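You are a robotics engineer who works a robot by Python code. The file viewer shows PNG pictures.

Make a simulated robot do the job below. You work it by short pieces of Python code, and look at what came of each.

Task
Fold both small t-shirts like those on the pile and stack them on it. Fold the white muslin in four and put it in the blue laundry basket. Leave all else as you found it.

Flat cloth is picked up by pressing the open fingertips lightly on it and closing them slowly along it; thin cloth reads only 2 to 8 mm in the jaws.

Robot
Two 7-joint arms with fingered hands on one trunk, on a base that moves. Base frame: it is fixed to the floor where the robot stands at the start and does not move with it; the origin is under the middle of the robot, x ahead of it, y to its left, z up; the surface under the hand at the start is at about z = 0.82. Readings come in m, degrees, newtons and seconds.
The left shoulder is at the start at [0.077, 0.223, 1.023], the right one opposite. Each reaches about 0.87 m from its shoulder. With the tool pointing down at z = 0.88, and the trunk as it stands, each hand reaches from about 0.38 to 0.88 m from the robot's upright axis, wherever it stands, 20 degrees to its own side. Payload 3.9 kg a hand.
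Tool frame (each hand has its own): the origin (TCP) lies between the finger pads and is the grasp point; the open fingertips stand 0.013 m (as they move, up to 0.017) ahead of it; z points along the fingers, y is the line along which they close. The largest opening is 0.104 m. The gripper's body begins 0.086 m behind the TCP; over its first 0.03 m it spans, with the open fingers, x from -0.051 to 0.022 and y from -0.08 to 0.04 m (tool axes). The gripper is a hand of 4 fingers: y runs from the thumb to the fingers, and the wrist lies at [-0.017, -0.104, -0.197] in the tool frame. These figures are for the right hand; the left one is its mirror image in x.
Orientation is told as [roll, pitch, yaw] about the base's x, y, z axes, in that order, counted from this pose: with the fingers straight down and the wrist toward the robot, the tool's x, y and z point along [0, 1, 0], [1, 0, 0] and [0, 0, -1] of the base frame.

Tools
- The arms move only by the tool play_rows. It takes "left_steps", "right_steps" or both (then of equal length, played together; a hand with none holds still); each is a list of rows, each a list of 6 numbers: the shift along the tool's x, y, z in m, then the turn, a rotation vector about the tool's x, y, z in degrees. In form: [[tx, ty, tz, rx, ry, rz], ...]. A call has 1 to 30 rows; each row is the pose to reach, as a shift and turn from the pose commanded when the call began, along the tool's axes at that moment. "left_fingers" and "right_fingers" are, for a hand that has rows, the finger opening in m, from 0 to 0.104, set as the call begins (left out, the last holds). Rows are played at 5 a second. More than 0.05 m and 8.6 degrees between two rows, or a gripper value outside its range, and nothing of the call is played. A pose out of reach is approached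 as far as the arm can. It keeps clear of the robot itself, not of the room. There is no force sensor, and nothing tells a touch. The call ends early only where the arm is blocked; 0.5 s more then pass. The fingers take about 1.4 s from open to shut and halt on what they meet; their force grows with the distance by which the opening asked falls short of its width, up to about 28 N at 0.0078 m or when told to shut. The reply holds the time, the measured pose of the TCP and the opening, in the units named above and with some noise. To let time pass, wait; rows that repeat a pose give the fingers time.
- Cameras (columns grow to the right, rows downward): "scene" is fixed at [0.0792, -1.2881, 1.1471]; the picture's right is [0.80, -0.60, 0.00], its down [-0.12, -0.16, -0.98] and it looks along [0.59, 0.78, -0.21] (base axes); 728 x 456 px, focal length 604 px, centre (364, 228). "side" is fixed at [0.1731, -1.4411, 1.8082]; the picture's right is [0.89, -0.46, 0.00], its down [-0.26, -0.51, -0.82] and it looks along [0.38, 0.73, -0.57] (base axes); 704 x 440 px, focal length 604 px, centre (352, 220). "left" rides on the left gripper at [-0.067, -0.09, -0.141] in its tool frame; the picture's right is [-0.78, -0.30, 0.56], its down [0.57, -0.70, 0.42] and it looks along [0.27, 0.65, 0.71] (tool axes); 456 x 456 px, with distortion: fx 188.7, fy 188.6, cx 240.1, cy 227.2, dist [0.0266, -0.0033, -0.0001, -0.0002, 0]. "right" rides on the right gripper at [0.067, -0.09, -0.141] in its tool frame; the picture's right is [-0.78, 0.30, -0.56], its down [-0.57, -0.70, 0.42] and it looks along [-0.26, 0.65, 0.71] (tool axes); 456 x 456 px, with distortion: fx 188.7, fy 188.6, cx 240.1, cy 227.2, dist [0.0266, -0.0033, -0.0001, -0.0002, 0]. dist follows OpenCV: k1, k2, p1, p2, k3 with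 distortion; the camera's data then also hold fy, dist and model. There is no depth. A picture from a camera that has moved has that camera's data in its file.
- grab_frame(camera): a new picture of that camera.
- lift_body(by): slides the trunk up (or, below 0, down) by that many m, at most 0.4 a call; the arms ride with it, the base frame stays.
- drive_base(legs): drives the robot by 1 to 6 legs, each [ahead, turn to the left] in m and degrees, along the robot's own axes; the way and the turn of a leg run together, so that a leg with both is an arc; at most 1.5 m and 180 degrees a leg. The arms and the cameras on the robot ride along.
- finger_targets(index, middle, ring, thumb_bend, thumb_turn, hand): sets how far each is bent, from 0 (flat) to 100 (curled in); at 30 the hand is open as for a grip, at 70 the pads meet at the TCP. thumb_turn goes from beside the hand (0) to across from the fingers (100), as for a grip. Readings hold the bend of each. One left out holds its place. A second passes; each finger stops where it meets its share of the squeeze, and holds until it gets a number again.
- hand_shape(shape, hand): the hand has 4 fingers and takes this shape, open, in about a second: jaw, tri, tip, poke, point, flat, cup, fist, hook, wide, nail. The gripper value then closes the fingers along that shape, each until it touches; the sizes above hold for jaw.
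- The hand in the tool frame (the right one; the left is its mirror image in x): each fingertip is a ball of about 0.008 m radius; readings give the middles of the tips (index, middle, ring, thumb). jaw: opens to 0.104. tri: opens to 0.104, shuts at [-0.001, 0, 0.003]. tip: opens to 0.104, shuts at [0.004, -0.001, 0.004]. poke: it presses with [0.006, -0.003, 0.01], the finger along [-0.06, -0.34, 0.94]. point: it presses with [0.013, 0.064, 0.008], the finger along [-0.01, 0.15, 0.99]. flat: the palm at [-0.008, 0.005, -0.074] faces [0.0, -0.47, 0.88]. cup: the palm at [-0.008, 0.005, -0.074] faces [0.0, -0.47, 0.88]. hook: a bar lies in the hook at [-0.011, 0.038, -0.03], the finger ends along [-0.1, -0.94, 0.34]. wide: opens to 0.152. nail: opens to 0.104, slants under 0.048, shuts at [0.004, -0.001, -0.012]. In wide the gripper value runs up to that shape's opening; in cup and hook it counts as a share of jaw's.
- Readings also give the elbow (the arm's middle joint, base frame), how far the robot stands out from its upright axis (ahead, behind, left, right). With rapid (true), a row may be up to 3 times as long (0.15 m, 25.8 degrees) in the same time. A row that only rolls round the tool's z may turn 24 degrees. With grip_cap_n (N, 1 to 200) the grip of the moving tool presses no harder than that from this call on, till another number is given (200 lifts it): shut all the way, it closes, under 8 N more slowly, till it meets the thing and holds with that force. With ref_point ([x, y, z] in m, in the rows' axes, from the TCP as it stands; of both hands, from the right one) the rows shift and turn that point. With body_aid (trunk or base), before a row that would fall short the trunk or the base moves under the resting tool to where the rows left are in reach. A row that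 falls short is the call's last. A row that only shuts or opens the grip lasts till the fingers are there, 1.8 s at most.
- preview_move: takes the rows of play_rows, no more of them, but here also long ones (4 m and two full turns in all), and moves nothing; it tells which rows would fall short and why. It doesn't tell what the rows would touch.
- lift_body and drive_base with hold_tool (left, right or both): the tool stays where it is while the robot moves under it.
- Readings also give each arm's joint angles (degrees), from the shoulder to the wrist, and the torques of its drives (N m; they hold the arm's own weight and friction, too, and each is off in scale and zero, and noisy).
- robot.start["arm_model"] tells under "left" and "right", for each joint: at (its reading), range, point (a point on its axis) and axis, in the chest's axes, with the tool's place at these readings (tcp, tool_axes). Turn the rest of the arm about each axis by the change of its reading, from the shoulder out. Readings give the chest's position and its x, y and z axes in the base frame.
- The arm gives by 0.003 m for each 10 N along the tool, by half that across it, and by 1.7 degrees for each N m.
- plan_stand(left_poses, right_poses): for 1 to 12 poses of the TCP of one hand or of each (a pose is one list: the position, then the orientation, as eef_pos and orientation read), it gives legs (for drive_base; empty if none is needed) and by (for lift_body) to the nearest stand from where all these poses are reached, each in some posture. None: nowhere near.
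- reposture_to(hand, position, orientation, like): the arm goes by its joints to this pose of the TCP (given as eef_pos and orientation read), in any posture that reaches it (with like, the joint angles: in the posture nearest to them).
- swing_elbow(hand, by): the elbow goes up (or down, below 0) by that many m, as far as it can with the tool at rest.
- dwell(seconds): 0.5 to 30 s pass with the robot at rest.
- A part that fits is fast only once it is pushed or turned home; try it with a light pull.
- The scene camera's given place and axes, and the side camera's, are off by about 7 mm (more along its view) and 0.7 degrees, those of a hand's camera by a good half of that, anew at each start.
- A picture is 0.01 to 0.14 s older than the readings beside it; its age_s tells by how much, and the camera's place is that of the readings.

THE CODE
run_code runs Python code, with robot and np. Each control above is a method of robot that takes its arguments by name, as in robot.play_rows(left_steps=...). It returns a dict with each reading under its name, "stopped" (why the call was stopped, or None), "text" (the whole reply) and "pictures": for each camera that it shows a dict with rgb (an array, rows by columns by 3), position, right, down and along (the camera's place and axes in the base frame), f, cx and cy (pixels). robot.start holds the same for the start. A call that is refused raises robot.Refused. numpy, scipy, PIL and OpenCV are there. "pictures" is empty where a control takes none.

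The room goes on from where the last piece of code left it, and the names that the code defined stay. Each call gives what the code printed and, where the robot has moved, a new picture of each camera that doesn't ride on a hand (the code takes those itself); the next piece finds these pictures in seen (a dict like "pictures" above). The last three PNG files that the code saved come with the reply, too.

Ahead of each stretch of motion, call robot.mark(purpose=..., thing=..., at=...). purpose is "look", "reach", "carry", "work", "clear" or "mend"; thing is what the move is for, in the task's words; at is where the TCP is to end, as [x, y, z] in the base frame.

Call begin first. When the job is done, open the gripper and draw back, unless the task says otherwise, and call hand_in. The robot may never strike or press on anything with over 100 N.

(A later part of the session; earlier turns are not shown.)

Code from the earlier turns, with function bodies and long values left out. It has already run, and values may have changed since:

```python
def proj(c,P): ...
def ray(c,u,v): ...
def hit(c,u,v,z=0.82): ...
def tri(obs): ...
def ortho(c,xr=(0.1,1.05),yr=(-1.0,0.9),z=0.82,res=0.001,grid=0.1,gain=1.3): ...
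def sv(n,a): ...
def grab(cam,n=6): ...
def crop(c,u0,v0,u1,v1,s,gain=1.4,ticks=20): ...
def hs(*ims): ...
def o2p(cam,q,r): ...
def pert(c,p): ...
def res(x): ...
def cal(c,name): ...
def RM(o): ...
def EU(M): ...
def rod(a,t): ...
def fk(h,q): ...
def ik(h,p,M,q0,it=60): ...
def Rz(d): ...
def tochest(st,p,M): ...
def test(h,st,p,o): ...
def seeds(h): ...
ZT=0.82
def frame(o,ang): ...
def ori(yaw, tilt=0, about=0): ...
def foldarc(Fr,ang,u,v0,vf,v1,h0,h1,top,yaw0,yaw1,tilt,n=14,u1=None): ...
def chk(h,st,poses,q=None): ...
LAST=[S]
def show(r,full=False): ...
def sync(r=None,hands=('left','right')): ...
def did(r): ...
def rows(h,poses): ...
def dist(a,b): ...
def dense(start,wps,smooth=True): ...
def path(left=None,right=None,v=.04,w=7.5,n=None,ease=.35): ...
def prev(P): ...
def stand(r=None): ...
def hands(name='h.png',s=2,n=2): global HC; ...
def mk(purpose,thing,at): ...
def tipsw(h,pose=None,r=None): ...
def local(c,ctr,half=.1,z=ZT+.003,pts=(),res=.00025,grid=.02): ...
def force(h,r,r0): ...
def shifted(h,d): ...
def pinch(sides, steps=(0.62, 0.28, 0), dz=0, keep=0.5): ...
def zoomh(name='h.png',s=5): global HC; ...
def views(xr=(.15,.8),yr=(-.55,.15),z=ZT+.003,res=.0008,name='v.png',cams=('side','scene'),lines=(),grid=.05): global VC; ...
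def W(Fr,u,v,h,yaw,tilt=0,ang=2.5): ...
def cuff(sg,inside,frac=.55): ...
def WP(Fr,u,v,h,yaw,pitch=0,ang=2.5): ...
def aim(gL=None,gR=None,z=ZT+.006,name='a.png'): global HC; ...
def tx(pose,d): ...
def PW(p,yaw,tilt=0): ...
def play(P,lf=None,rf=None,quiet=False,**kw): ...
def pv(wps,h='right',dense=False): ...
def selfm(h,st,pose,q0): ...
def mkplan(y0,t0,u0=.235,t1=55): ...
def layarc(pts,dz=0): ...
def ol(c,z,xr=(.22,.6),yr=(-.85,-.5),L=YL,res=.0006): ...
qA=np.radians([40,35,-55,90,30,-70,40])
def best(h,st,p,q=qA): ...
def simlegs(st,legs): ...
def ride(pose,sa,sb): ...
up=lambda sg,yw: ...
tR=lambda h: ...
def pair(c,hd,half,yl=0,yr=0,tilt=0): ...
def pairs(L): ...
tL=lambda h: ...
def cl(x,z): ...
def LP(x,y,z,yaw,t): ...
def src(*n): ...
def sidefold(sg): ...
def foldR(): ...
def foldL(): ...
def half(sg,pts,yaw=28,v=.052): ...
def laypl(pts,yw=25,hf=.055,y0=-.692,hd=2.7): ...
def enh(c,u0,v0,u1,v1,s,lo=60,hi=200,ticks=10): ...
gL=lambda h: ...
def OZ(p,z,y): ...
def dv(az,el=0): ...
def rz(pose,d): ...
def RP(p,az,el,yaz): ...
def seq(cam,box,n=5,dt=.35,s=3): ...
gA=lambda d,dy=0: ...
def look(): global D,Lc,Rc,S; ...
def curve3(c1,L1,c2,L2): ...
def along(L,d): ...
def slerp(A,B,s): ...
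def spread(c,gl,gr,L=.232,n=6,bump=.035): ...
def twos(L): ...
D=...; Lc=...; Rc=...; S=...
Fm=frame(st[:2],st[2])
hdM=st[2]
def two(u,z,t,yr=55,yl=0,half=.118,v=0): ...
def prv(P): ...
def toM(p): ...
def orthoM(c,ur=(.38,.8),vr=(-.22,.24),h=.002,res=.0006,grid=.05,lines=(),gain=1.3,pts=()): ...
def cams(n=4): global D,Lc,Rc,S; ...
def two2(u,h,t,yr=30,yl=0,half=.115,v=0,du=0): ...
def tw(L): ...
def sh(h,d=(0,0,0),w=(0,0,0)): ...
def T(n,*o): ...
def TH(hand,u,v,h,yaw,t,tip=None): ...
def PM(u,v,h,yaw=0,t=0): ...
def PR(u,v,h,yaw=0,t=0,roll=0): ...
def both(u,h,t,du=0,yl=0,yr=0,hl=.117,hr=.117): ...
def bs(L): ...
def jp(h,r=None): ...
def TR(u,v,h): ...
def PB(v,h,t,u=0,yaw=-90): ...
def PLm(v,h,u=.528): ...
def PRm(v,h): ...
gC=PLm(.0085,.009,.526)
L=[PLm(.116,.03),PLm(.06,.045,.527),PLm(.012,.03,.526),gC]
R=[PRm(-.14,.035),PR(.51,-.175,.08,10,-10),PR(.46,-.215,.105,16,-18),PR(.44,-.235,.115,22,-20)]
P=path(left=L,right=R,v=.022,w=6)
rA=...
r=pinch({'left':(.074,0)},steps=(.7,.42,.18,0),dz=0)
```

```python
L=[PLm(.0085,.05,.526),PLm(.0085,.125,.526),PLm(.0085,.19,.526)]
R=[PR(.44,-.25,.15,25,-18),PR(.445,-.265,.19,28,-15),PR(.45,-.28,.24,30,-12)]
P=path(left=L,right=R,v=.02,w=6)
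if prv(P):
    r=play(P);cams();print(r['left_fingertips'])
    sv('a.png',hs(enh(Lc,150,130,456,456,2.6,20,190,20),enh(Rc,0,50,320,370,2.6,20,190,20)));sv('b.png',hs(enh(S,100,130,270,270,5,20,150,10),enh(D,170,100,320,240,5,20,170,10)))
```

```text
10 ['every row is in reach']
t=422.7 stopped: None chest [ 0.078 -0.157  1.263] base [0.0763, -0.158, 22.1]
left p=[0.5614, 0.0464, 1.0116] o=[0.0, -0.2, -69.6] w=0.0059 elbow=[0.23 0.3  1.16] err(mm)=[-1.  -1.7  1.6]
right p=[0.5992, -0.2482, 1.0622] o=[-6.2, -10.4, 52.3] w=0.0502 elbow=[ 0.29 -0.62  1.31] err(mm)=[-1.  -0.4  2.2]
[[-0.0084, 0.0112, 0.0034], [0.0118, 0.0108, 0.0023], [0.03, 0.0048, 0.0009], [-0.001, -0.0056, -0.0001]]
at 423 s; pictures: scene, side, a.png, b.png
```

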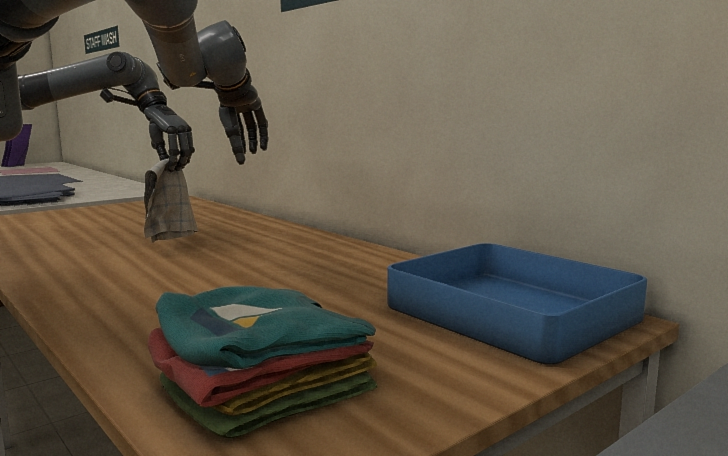

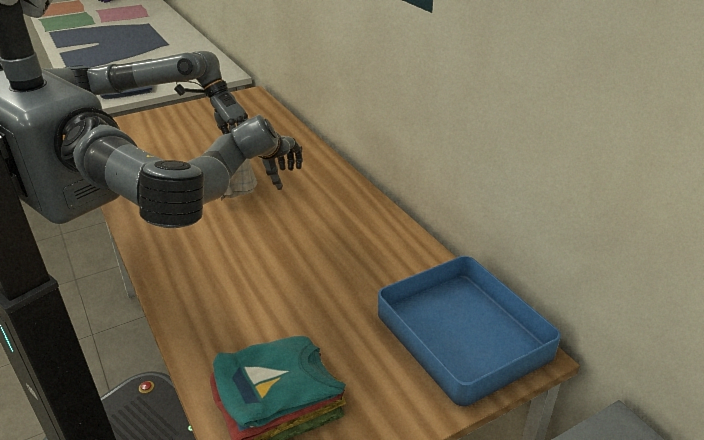

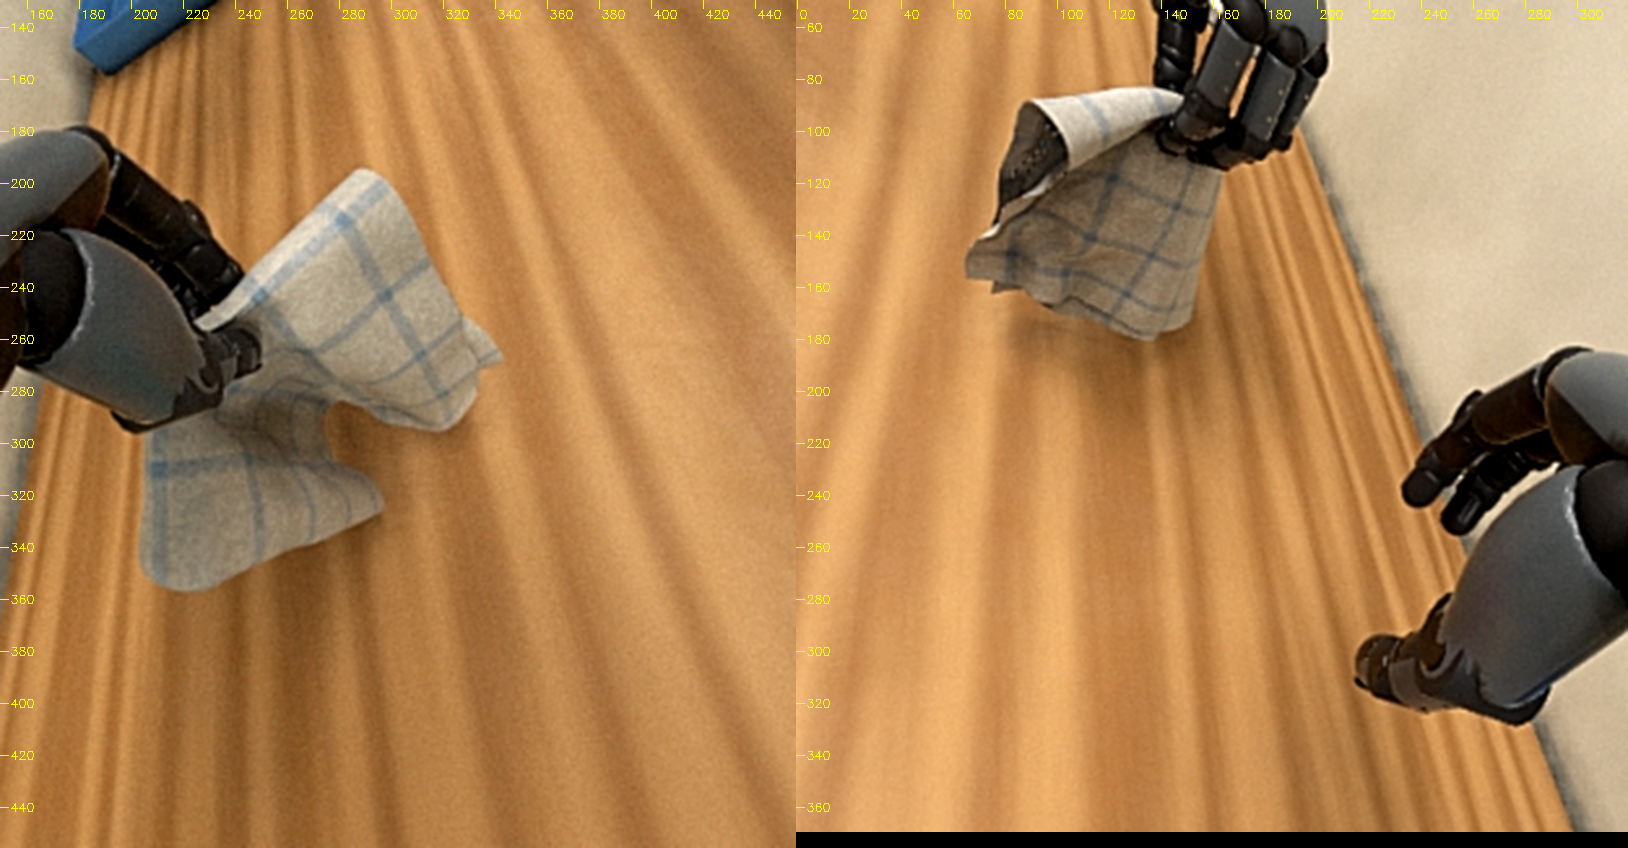

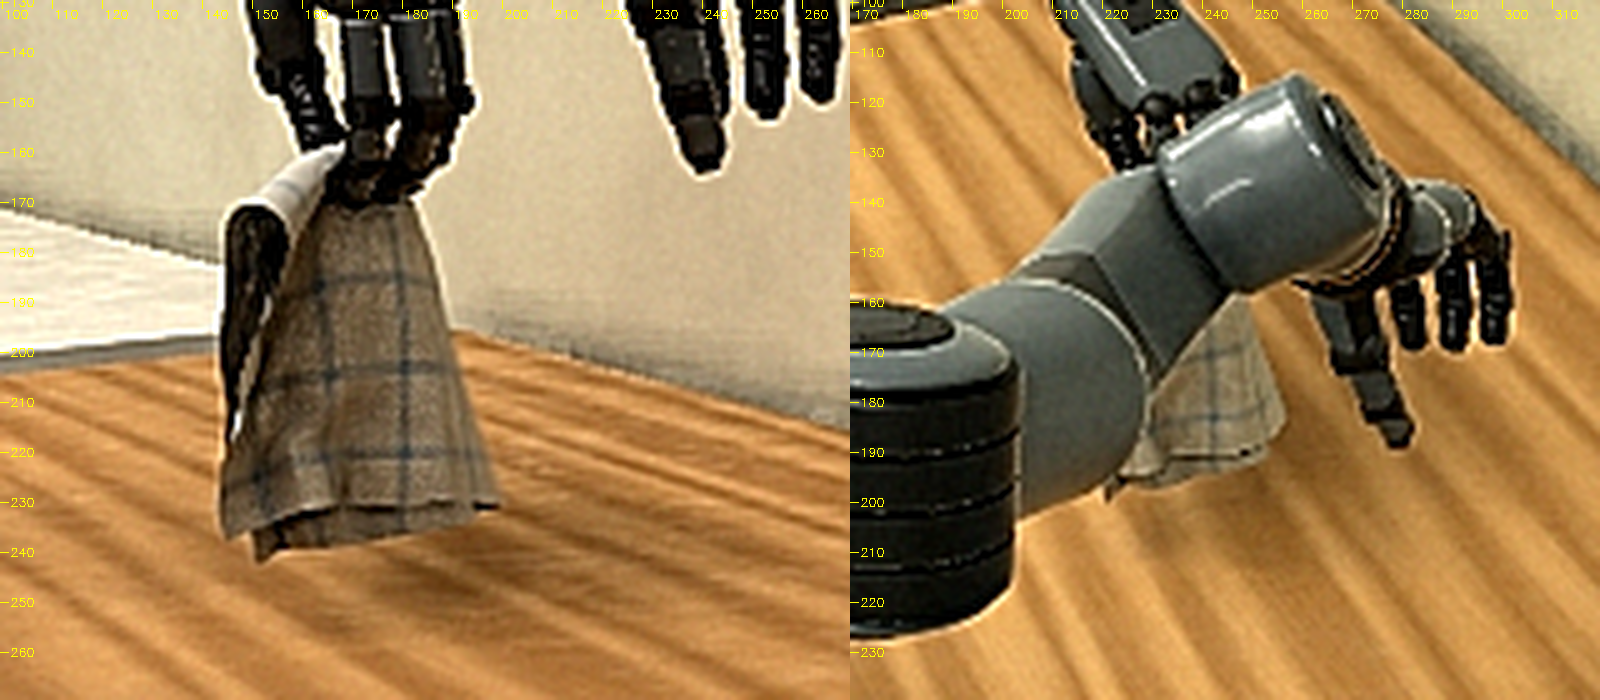

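```python
cams(6)
sv('a.png',hs(enh(Lc,185,180,365,370,5,20,190,10),enh(Rc,55,70,175,190,7,10,170,10)));sv('b.png',hs(enh(S,135,150,210,250,9,10,130,10),enh(D,205,150,270,210,12,20,170,10)))
T('C2',(Lc,343,268),(Rc,66,156),(S,144,237));T('ridge near',(Lc,290,194),(Rc,91,89),(S,148,170));T('bulge',(Lc,276,286),(Rc,137,180),(S,197,233))
for u,v in((297,326),(320,295),(277,284),(205,345),(220,357)):
    print((u,v),toM(hit(Lc,u,v,ZT+.05)),toM(hit(Lc,u,v,ZT+.17)))
```

```text
C2 [0.451 0.01  0.045] [0.7 1.4 0.8]
ridge near [ 0.447 -0.021  0.193] [3.9 3.9 0.4]
bulge [ 0.557 -0.029  0.033] [8.4 1.8 9.1]
(297, 326) [0.544 0.046 0.05 ] [0.508 0.069 0.17 ]
(320, 295) [0.495 0.027 0.05 ] [0.481 0.058 0.17 ]
(277, 284) [ 0.542 -0.017  0.05 ] [0.508 0.033 0.17 ]
(205, 345) [0.704 0.005 0.05 ] [0.6   0.045 0.17 ]
(220, 357) [0.679 0.032 0.05 ] [0.586 0.061 0.17 ]
at 425 s; pictures: a.png, b.png
```

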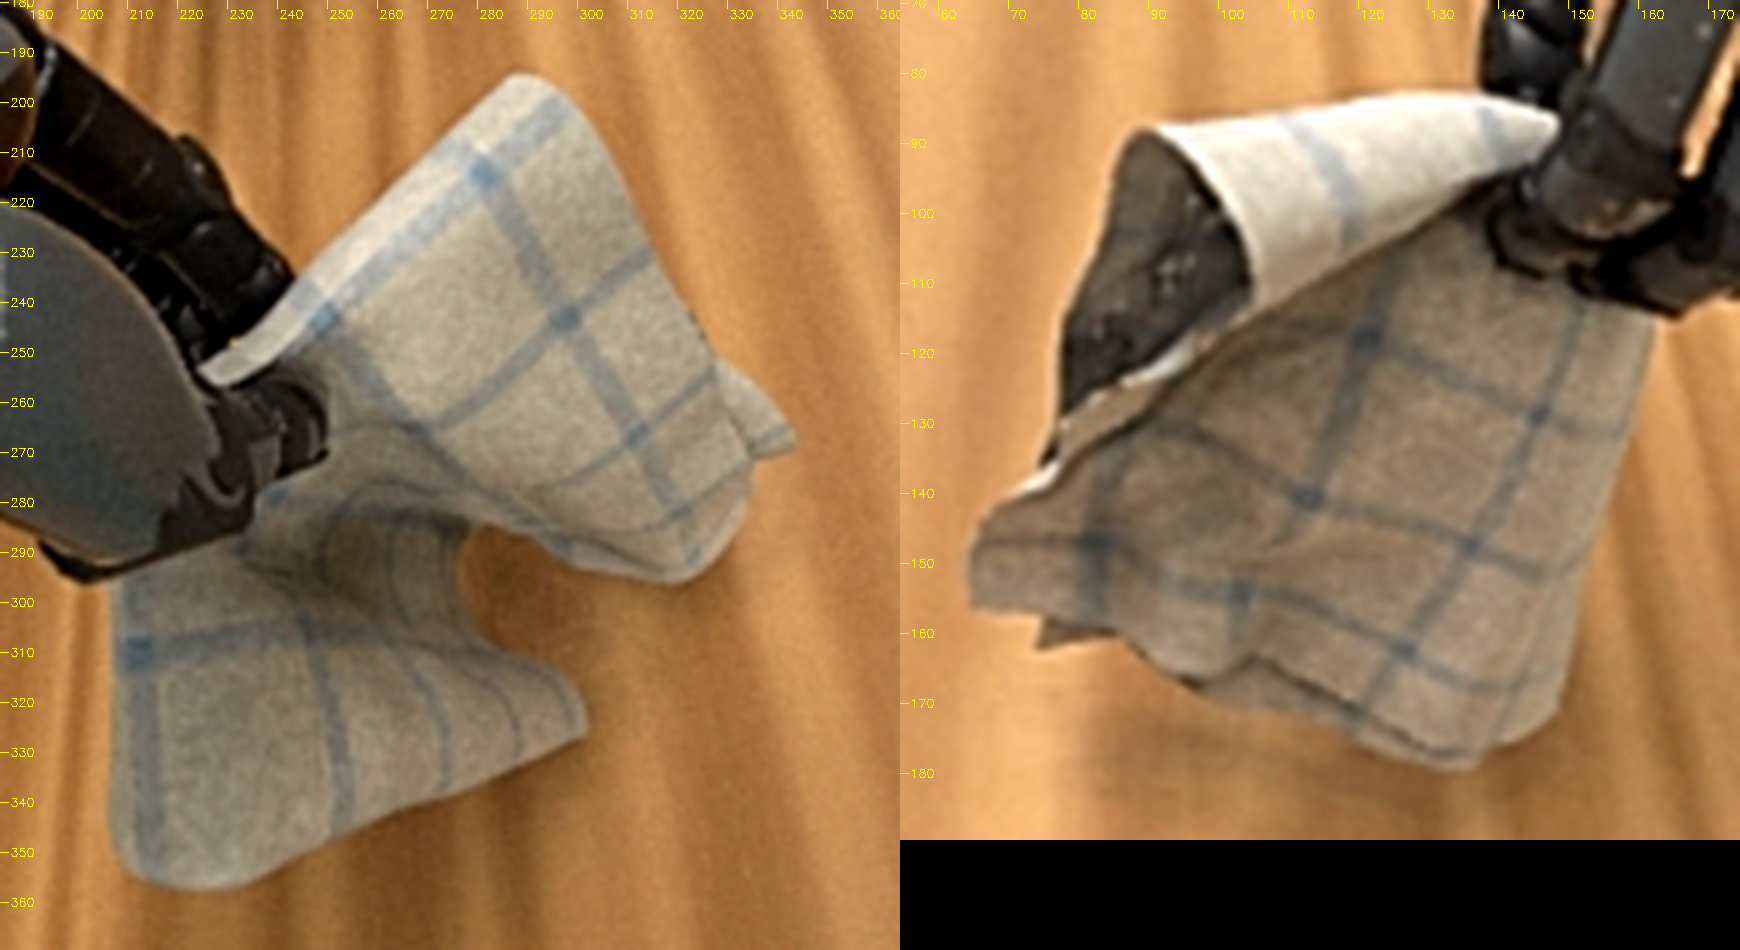

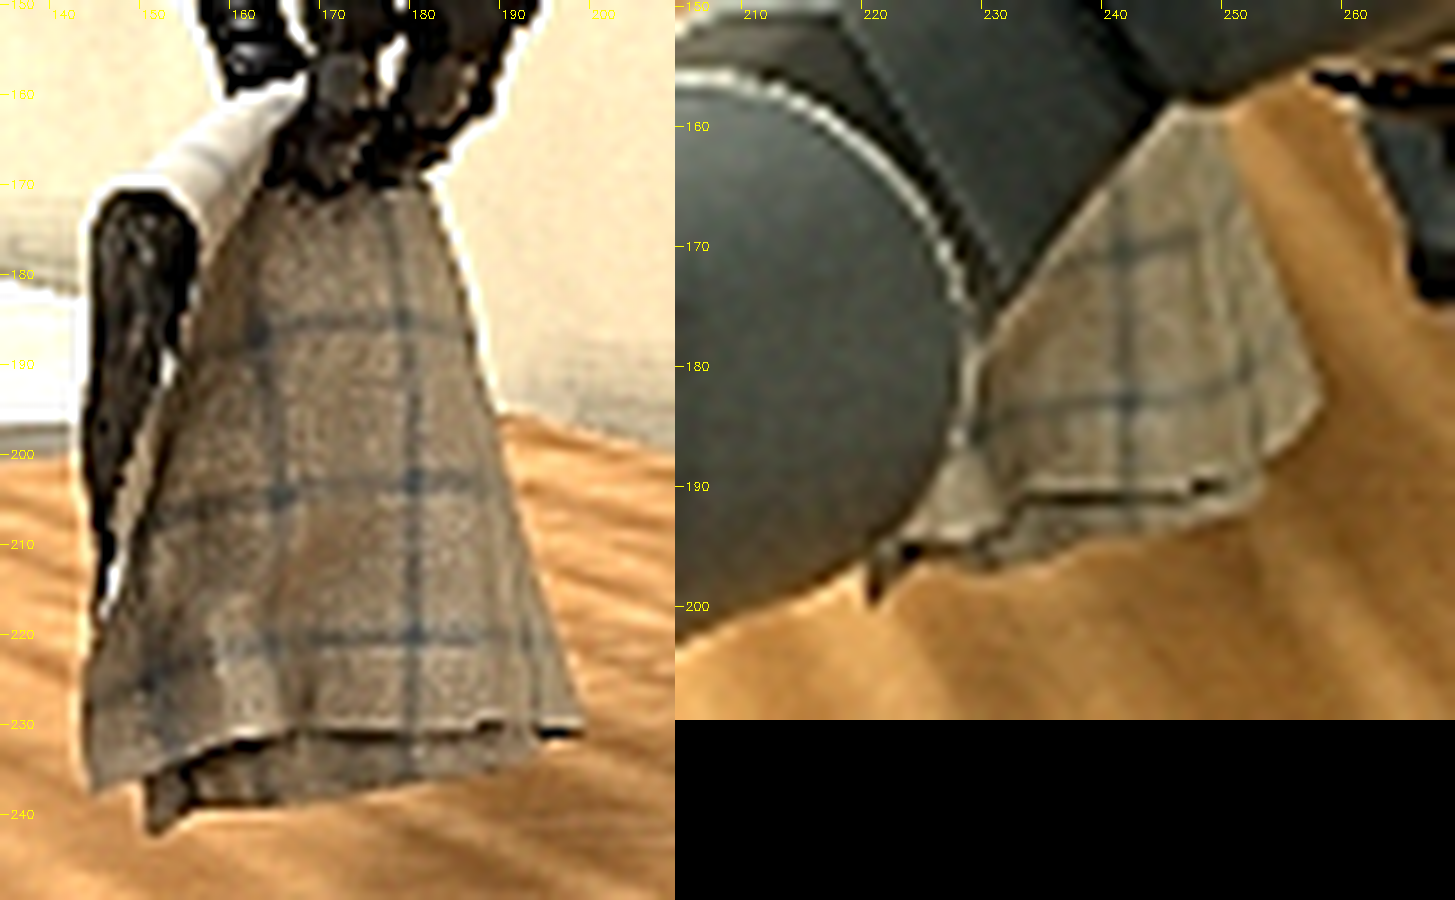

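```python
def PT(u,v,h,yaw,t): return PW(Fm(u,v,h),hdM+yaw,t)
print(PT(.45,.06,.19,0,50)[1].round(2))
for t in(58,50,42):
    L=[PT(.49,.04,.19,-55,22),PT(.44,.07,.185,-12,t)]
    P=path(left=L,v=.02,w=6)
    if prv({'left':P['left']+path(left=[L[-1],PT(.47,.07,.125,-12,t),PT(.575,.07,.035,-12,t-12)])['left'][-6:]}):
        mk('work','fold white muslin in four by its middle',L[-1][0])
        r=play(P);cams();print(r['left_fingertips'])
        sv('a.png',hs(enh(Lc,100,50,456,456,2.2,20,190,20),enh(Rc,0,0,320,320,2.6,20,190,20)));sv('b.png',hs(enh(S,60,110,230,270,5,20,150,10),enh(D,140,90,290,240,5,20,170,10)))
        break
```

```text
[[-0.38  0.6  -0.71]
 [ 0.93  0.24 -0.29]
 [ 0.   -0.77 -0.64]]
23 ['every row is in reach']
t=428.8 stopped: None chest [ 0.078 -0.157  1.264] base [0.0763, -0.158, 22.1]
left p=[0.4585, 0.0715, 1.0058] o=[0.4, 58.1, 10.5] w=0.0044 elbow=[0.27 0.29 1.22] err(mm)=[-1.1 -1.4  0.8]
right p=[0.5993, -0.2491, 1.0621] o=[-6.2, -10.4, 52.3] w=0.0502 elbow=[ 0.29 -0.62  1.31] err(mm)=[-0.9 -1.3  2.1]
[[-0.0082, 0.0092, 0.0031], [0.0111, 0.0083, 0.0024], [0.0301, 0.0035, 0.0012], [0.0006, -0.0045, 0.0]]
at 429 s; pictures: scene, side, a.png, b.png
```

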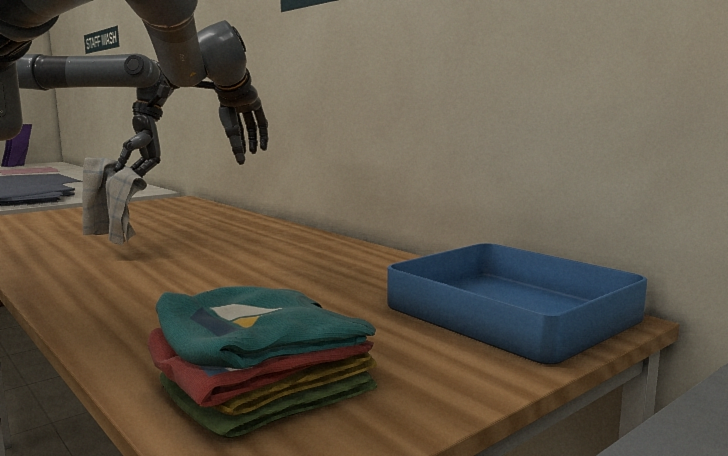

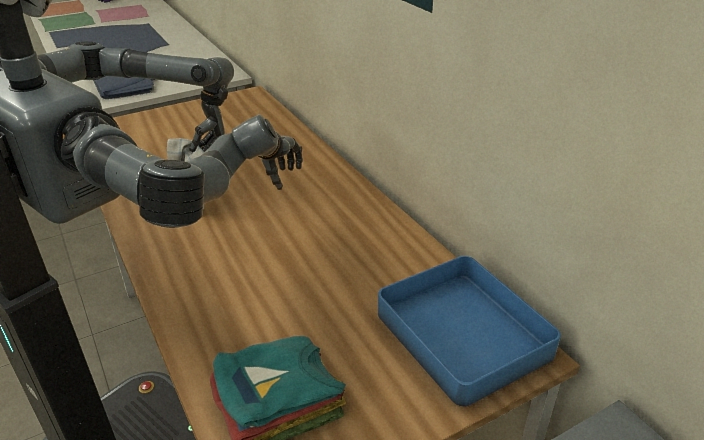

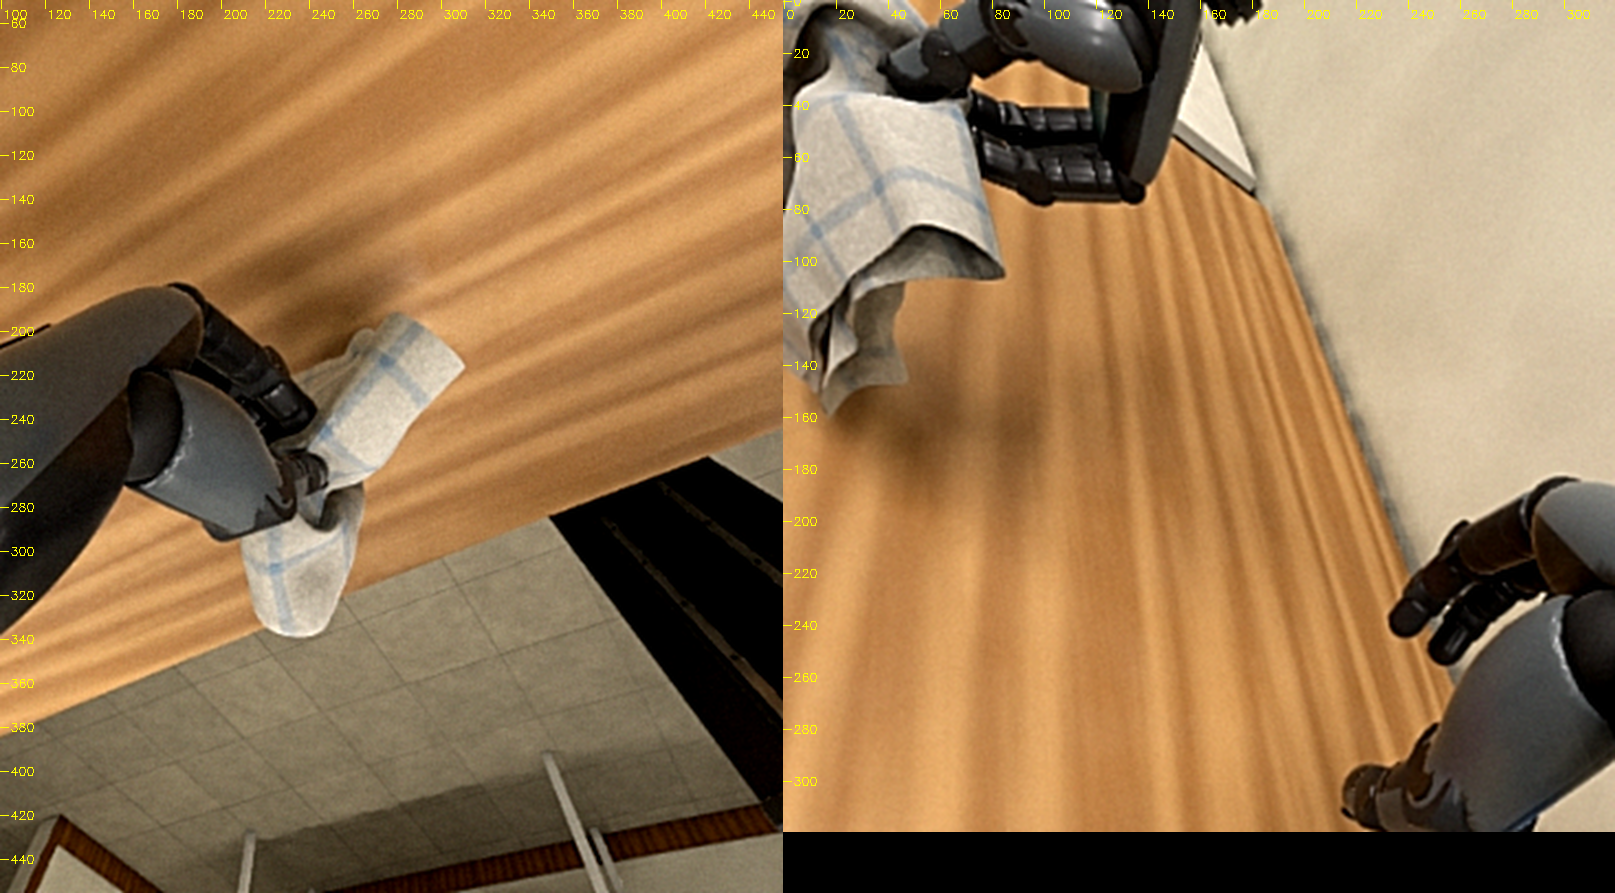

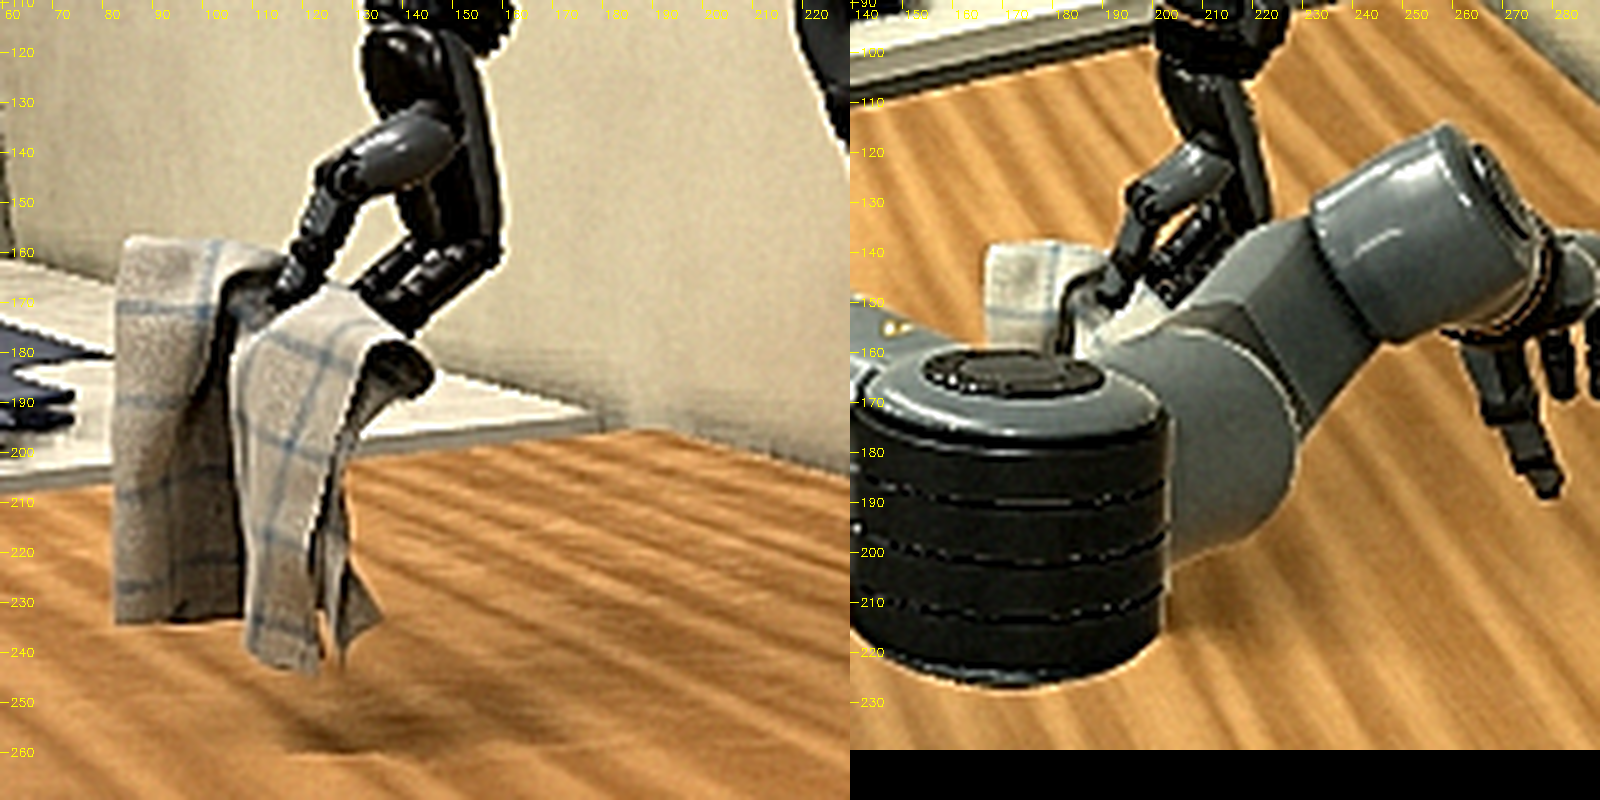

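```python
for ue,te in((.615,42),(.605,38),(.595,34)):
    L=[PT(.465,.065,.148,-12,56),PT(.51,.055,.108,-12,52),PT(.565,.04,.062,-11,te+4),PT(ue,.028,.026,-10,te)]
    P=path(left=L,v=.016,w=6)
    if prv(P):
        r=play(P);cams();print(r['left_fingertips'])
        sv('a.png',hs(orthoM(Lc,(.40,.68),(-.13,.19),.006,.0004),orthoM(Rc,(.40,.68),(-.13,.19),.006,.0004)));sv('b.png',hs(enh(S,90,190,260,275,6,20,150,10),enh(D,180,130,290,230,6,20,170,10)));hands()
        break
```

```text
16 ['every row is in reach']
t=434.6 stopped: None chest [ 0.078 -0.157  1.264] base [0.0763, -0.158, 22.1]
left p=[0.6347, 0.0985, 0.8471] o=[0.0, 41.9, 11.9] w=0.0043 elbow=[0.35 0.11 1.18] err(mm)=[-2.9 -1.1  1.1]
right p=[0.5994, -0.2492, 1.0621] o=[-6.2, -10.4, 52.3] w=0.0502 elbow=[ 0.29 -0.62  1.31] err(mm)=[-0.8 -1.4  2.1]
[[-0.0082, 0.0092, 0.0031], [0.0111, 0.0083, 0.0024], [0.0301, 0.0035, 0.0012], [0.0006, -0.0045, 0.0]]
at 435 s; pictures: scene, side, a.png, b.png, h.png
```

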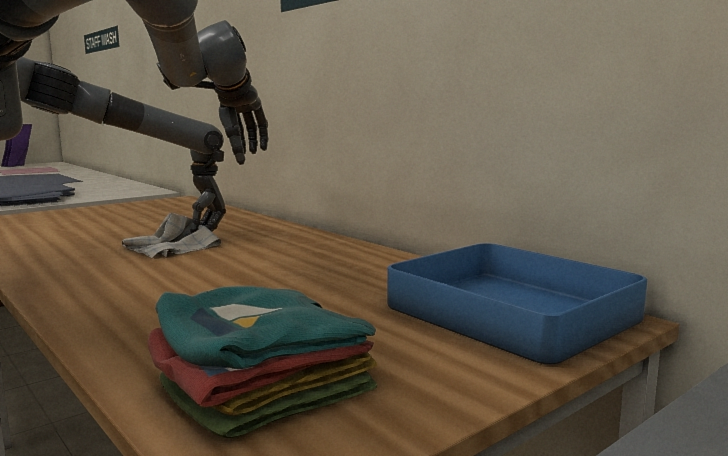

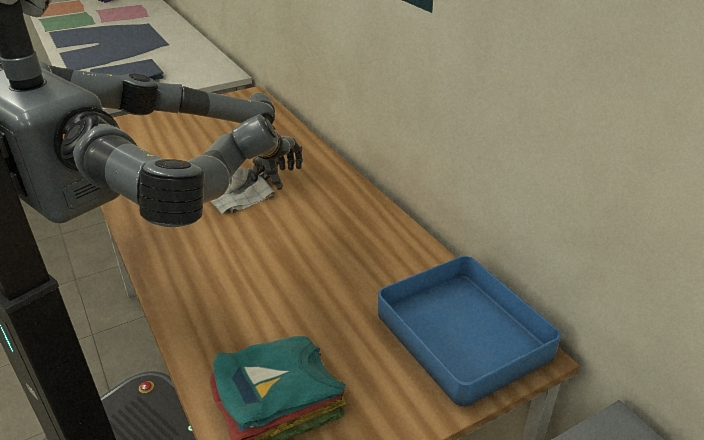

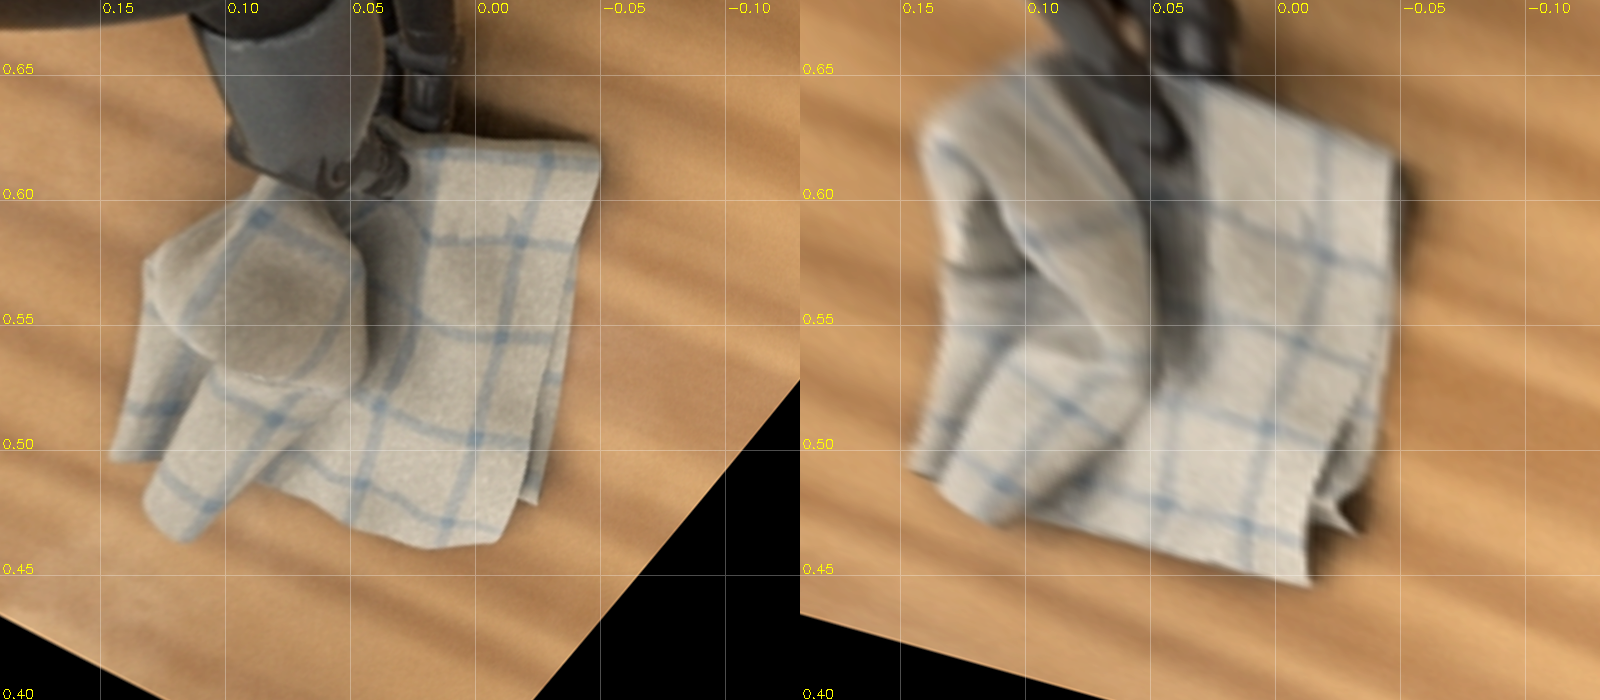

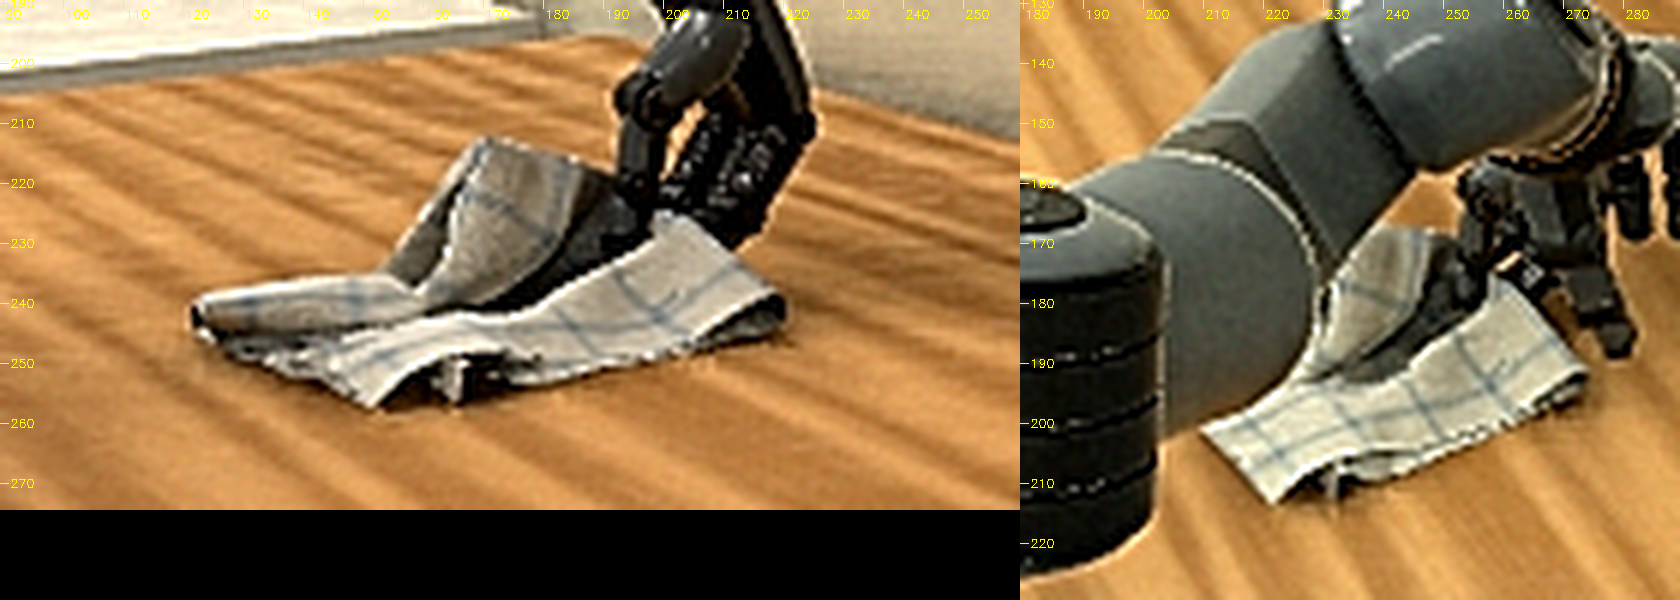

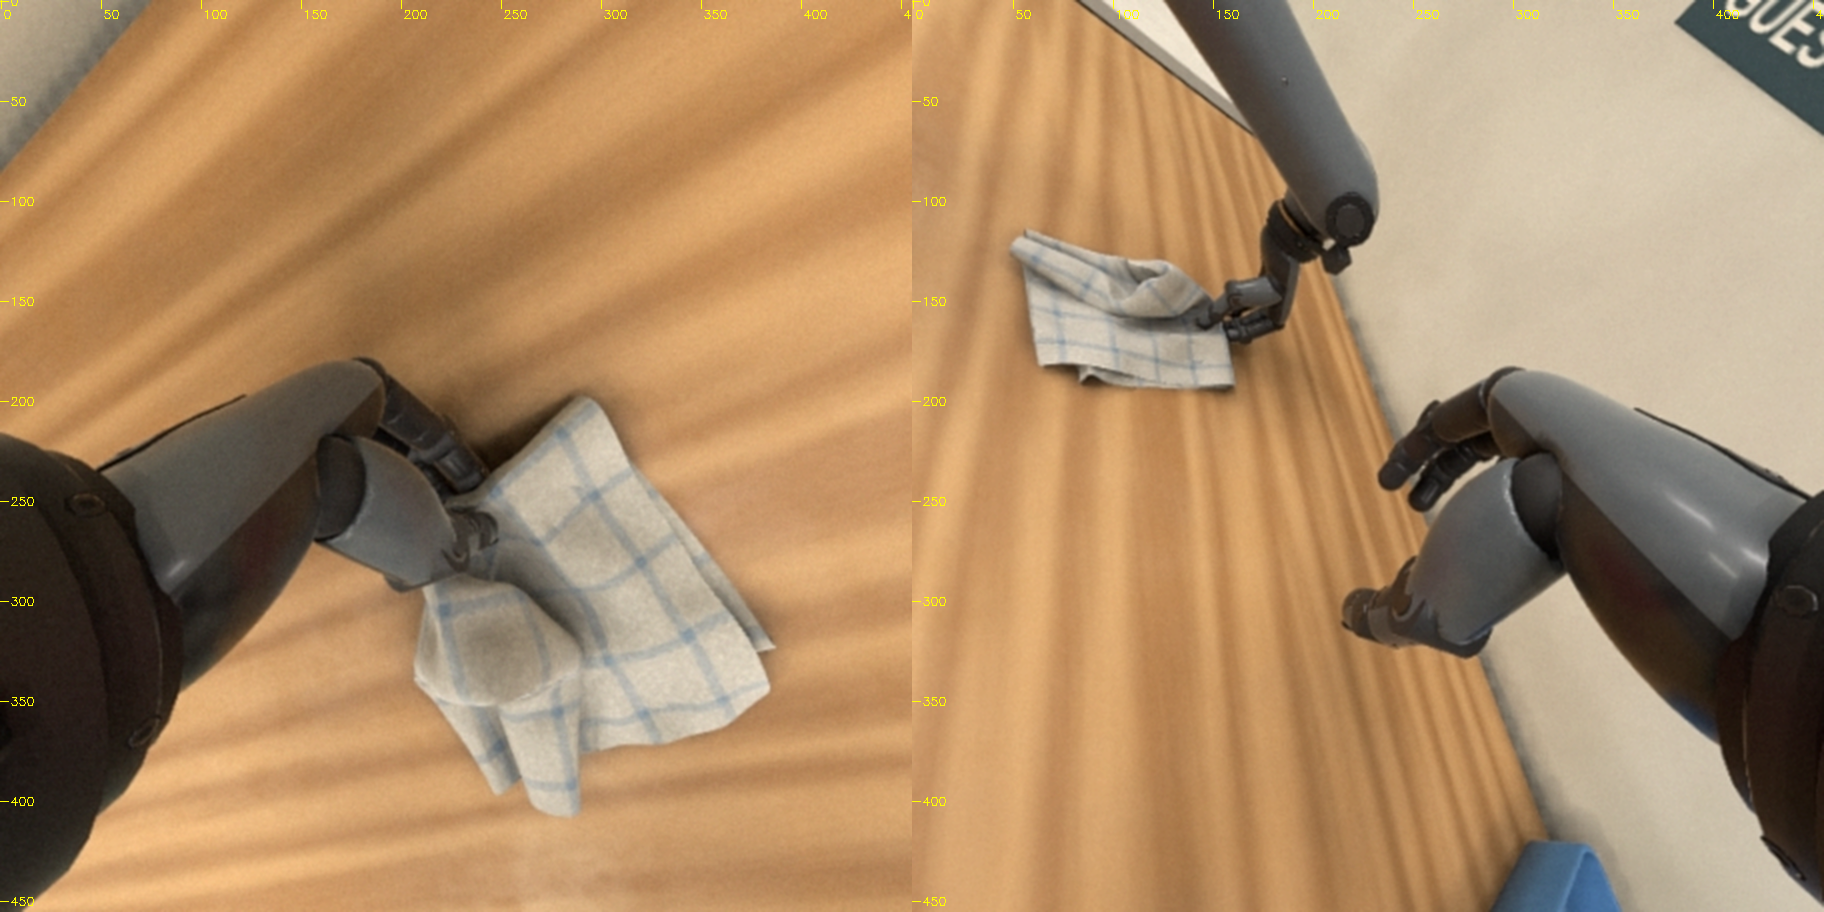

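```python
mk('clear','let go of white muslin',Fm(.62,.06,.11))
r=play({'left':[sh('left',(0,-.004,0)),sh('left',(0,-.009,-.002),(.002,0,0))]},lf=.028,quiet=True)
L=[PT(.634,.024,.036,-10,28),PT(.645,.024,.06,-12,15),PT(.63,.06,.115,-20,0),PT(.60,.10,.125,-25,0)]
R=[PR(.47,-.25,.22,30,-10),PR(.51,-.20,.18,28,-6),PR(.55,-.14,.14,26,-3),PR(.575,-.09,.11,25,0)]
P=path(left=L,right=R,v=.022,w=6)
if prv(P):
    r=play(P,rf=.046);cams()
    sv('a.png',hs(orthoM(Lc,(.40,.68),(-.13,.19),.006,.0004),orthoM(Rc,(.40,.68),(-.13,.19),.006,.0004)));sv('b.png',hs(enh(S,90,190,260,275,6,20,150,10),enh(D,180,130,290,230,6,20,170,10)));hands()
```

```text
13 ['right hand would fall short: row 9, 10, 11, 12, 13 (row 9: joint 1, 2 at its end (1 is at the shoulder); short by 0.017 m and 1.0 degrees; another posture of the arm reaches the last pose; with body_aid the robot looks for a place']
at 435 s; pictures: scene, side
```

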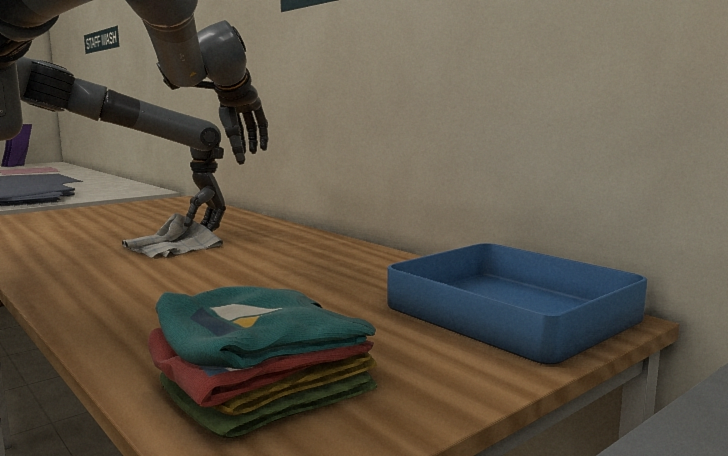

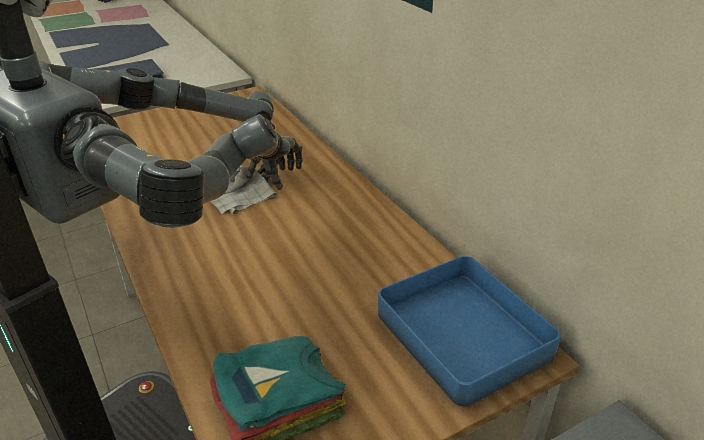

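```python
P=path(left=L,v=.022,w=6)
if prv(P): r=play(P,quiet=True)
print(LAST[0]['right_joint angles'],np.degrees(qA).round())
g=PR(.575,-.10,.11,25,0)
q,e,mg,ps=ik('right',*tochest(stand(),*g),qA.copy());print(np.degrees(q).round(),e,mg.round(),ps[3]+[0,0,stand()[3]])
cams()
sv('a.png',hs(orthoM(Lc,(.40,.68),(-.13,.19),.006,.0004),orthoM(Rc,(.40,.68),(-.13,.19),.006,.0004)));sv('b.png',hs(enh(S,90,190,260,275,6,20,150,10),enh(D,180,130,290,230,6,20,170,10)));hands()
```

```text
10 ['every row is in reach']
[-57.7, 93.5, 38.9, 143.8, 54.4, -29.5, 29.3] [ 40.  35. -55.  90.  30. -70.  40.]
[ 34.  49. -51. 112.  34. -61.  40.] 1.9951876041548378e-16 [100.  72.  96.  32. 130.  54. 132.] [ 0.24138207 -0.40853653  1.11233602]
at 439 s; pictures: scene, side, a.png, b.png, h.png
```

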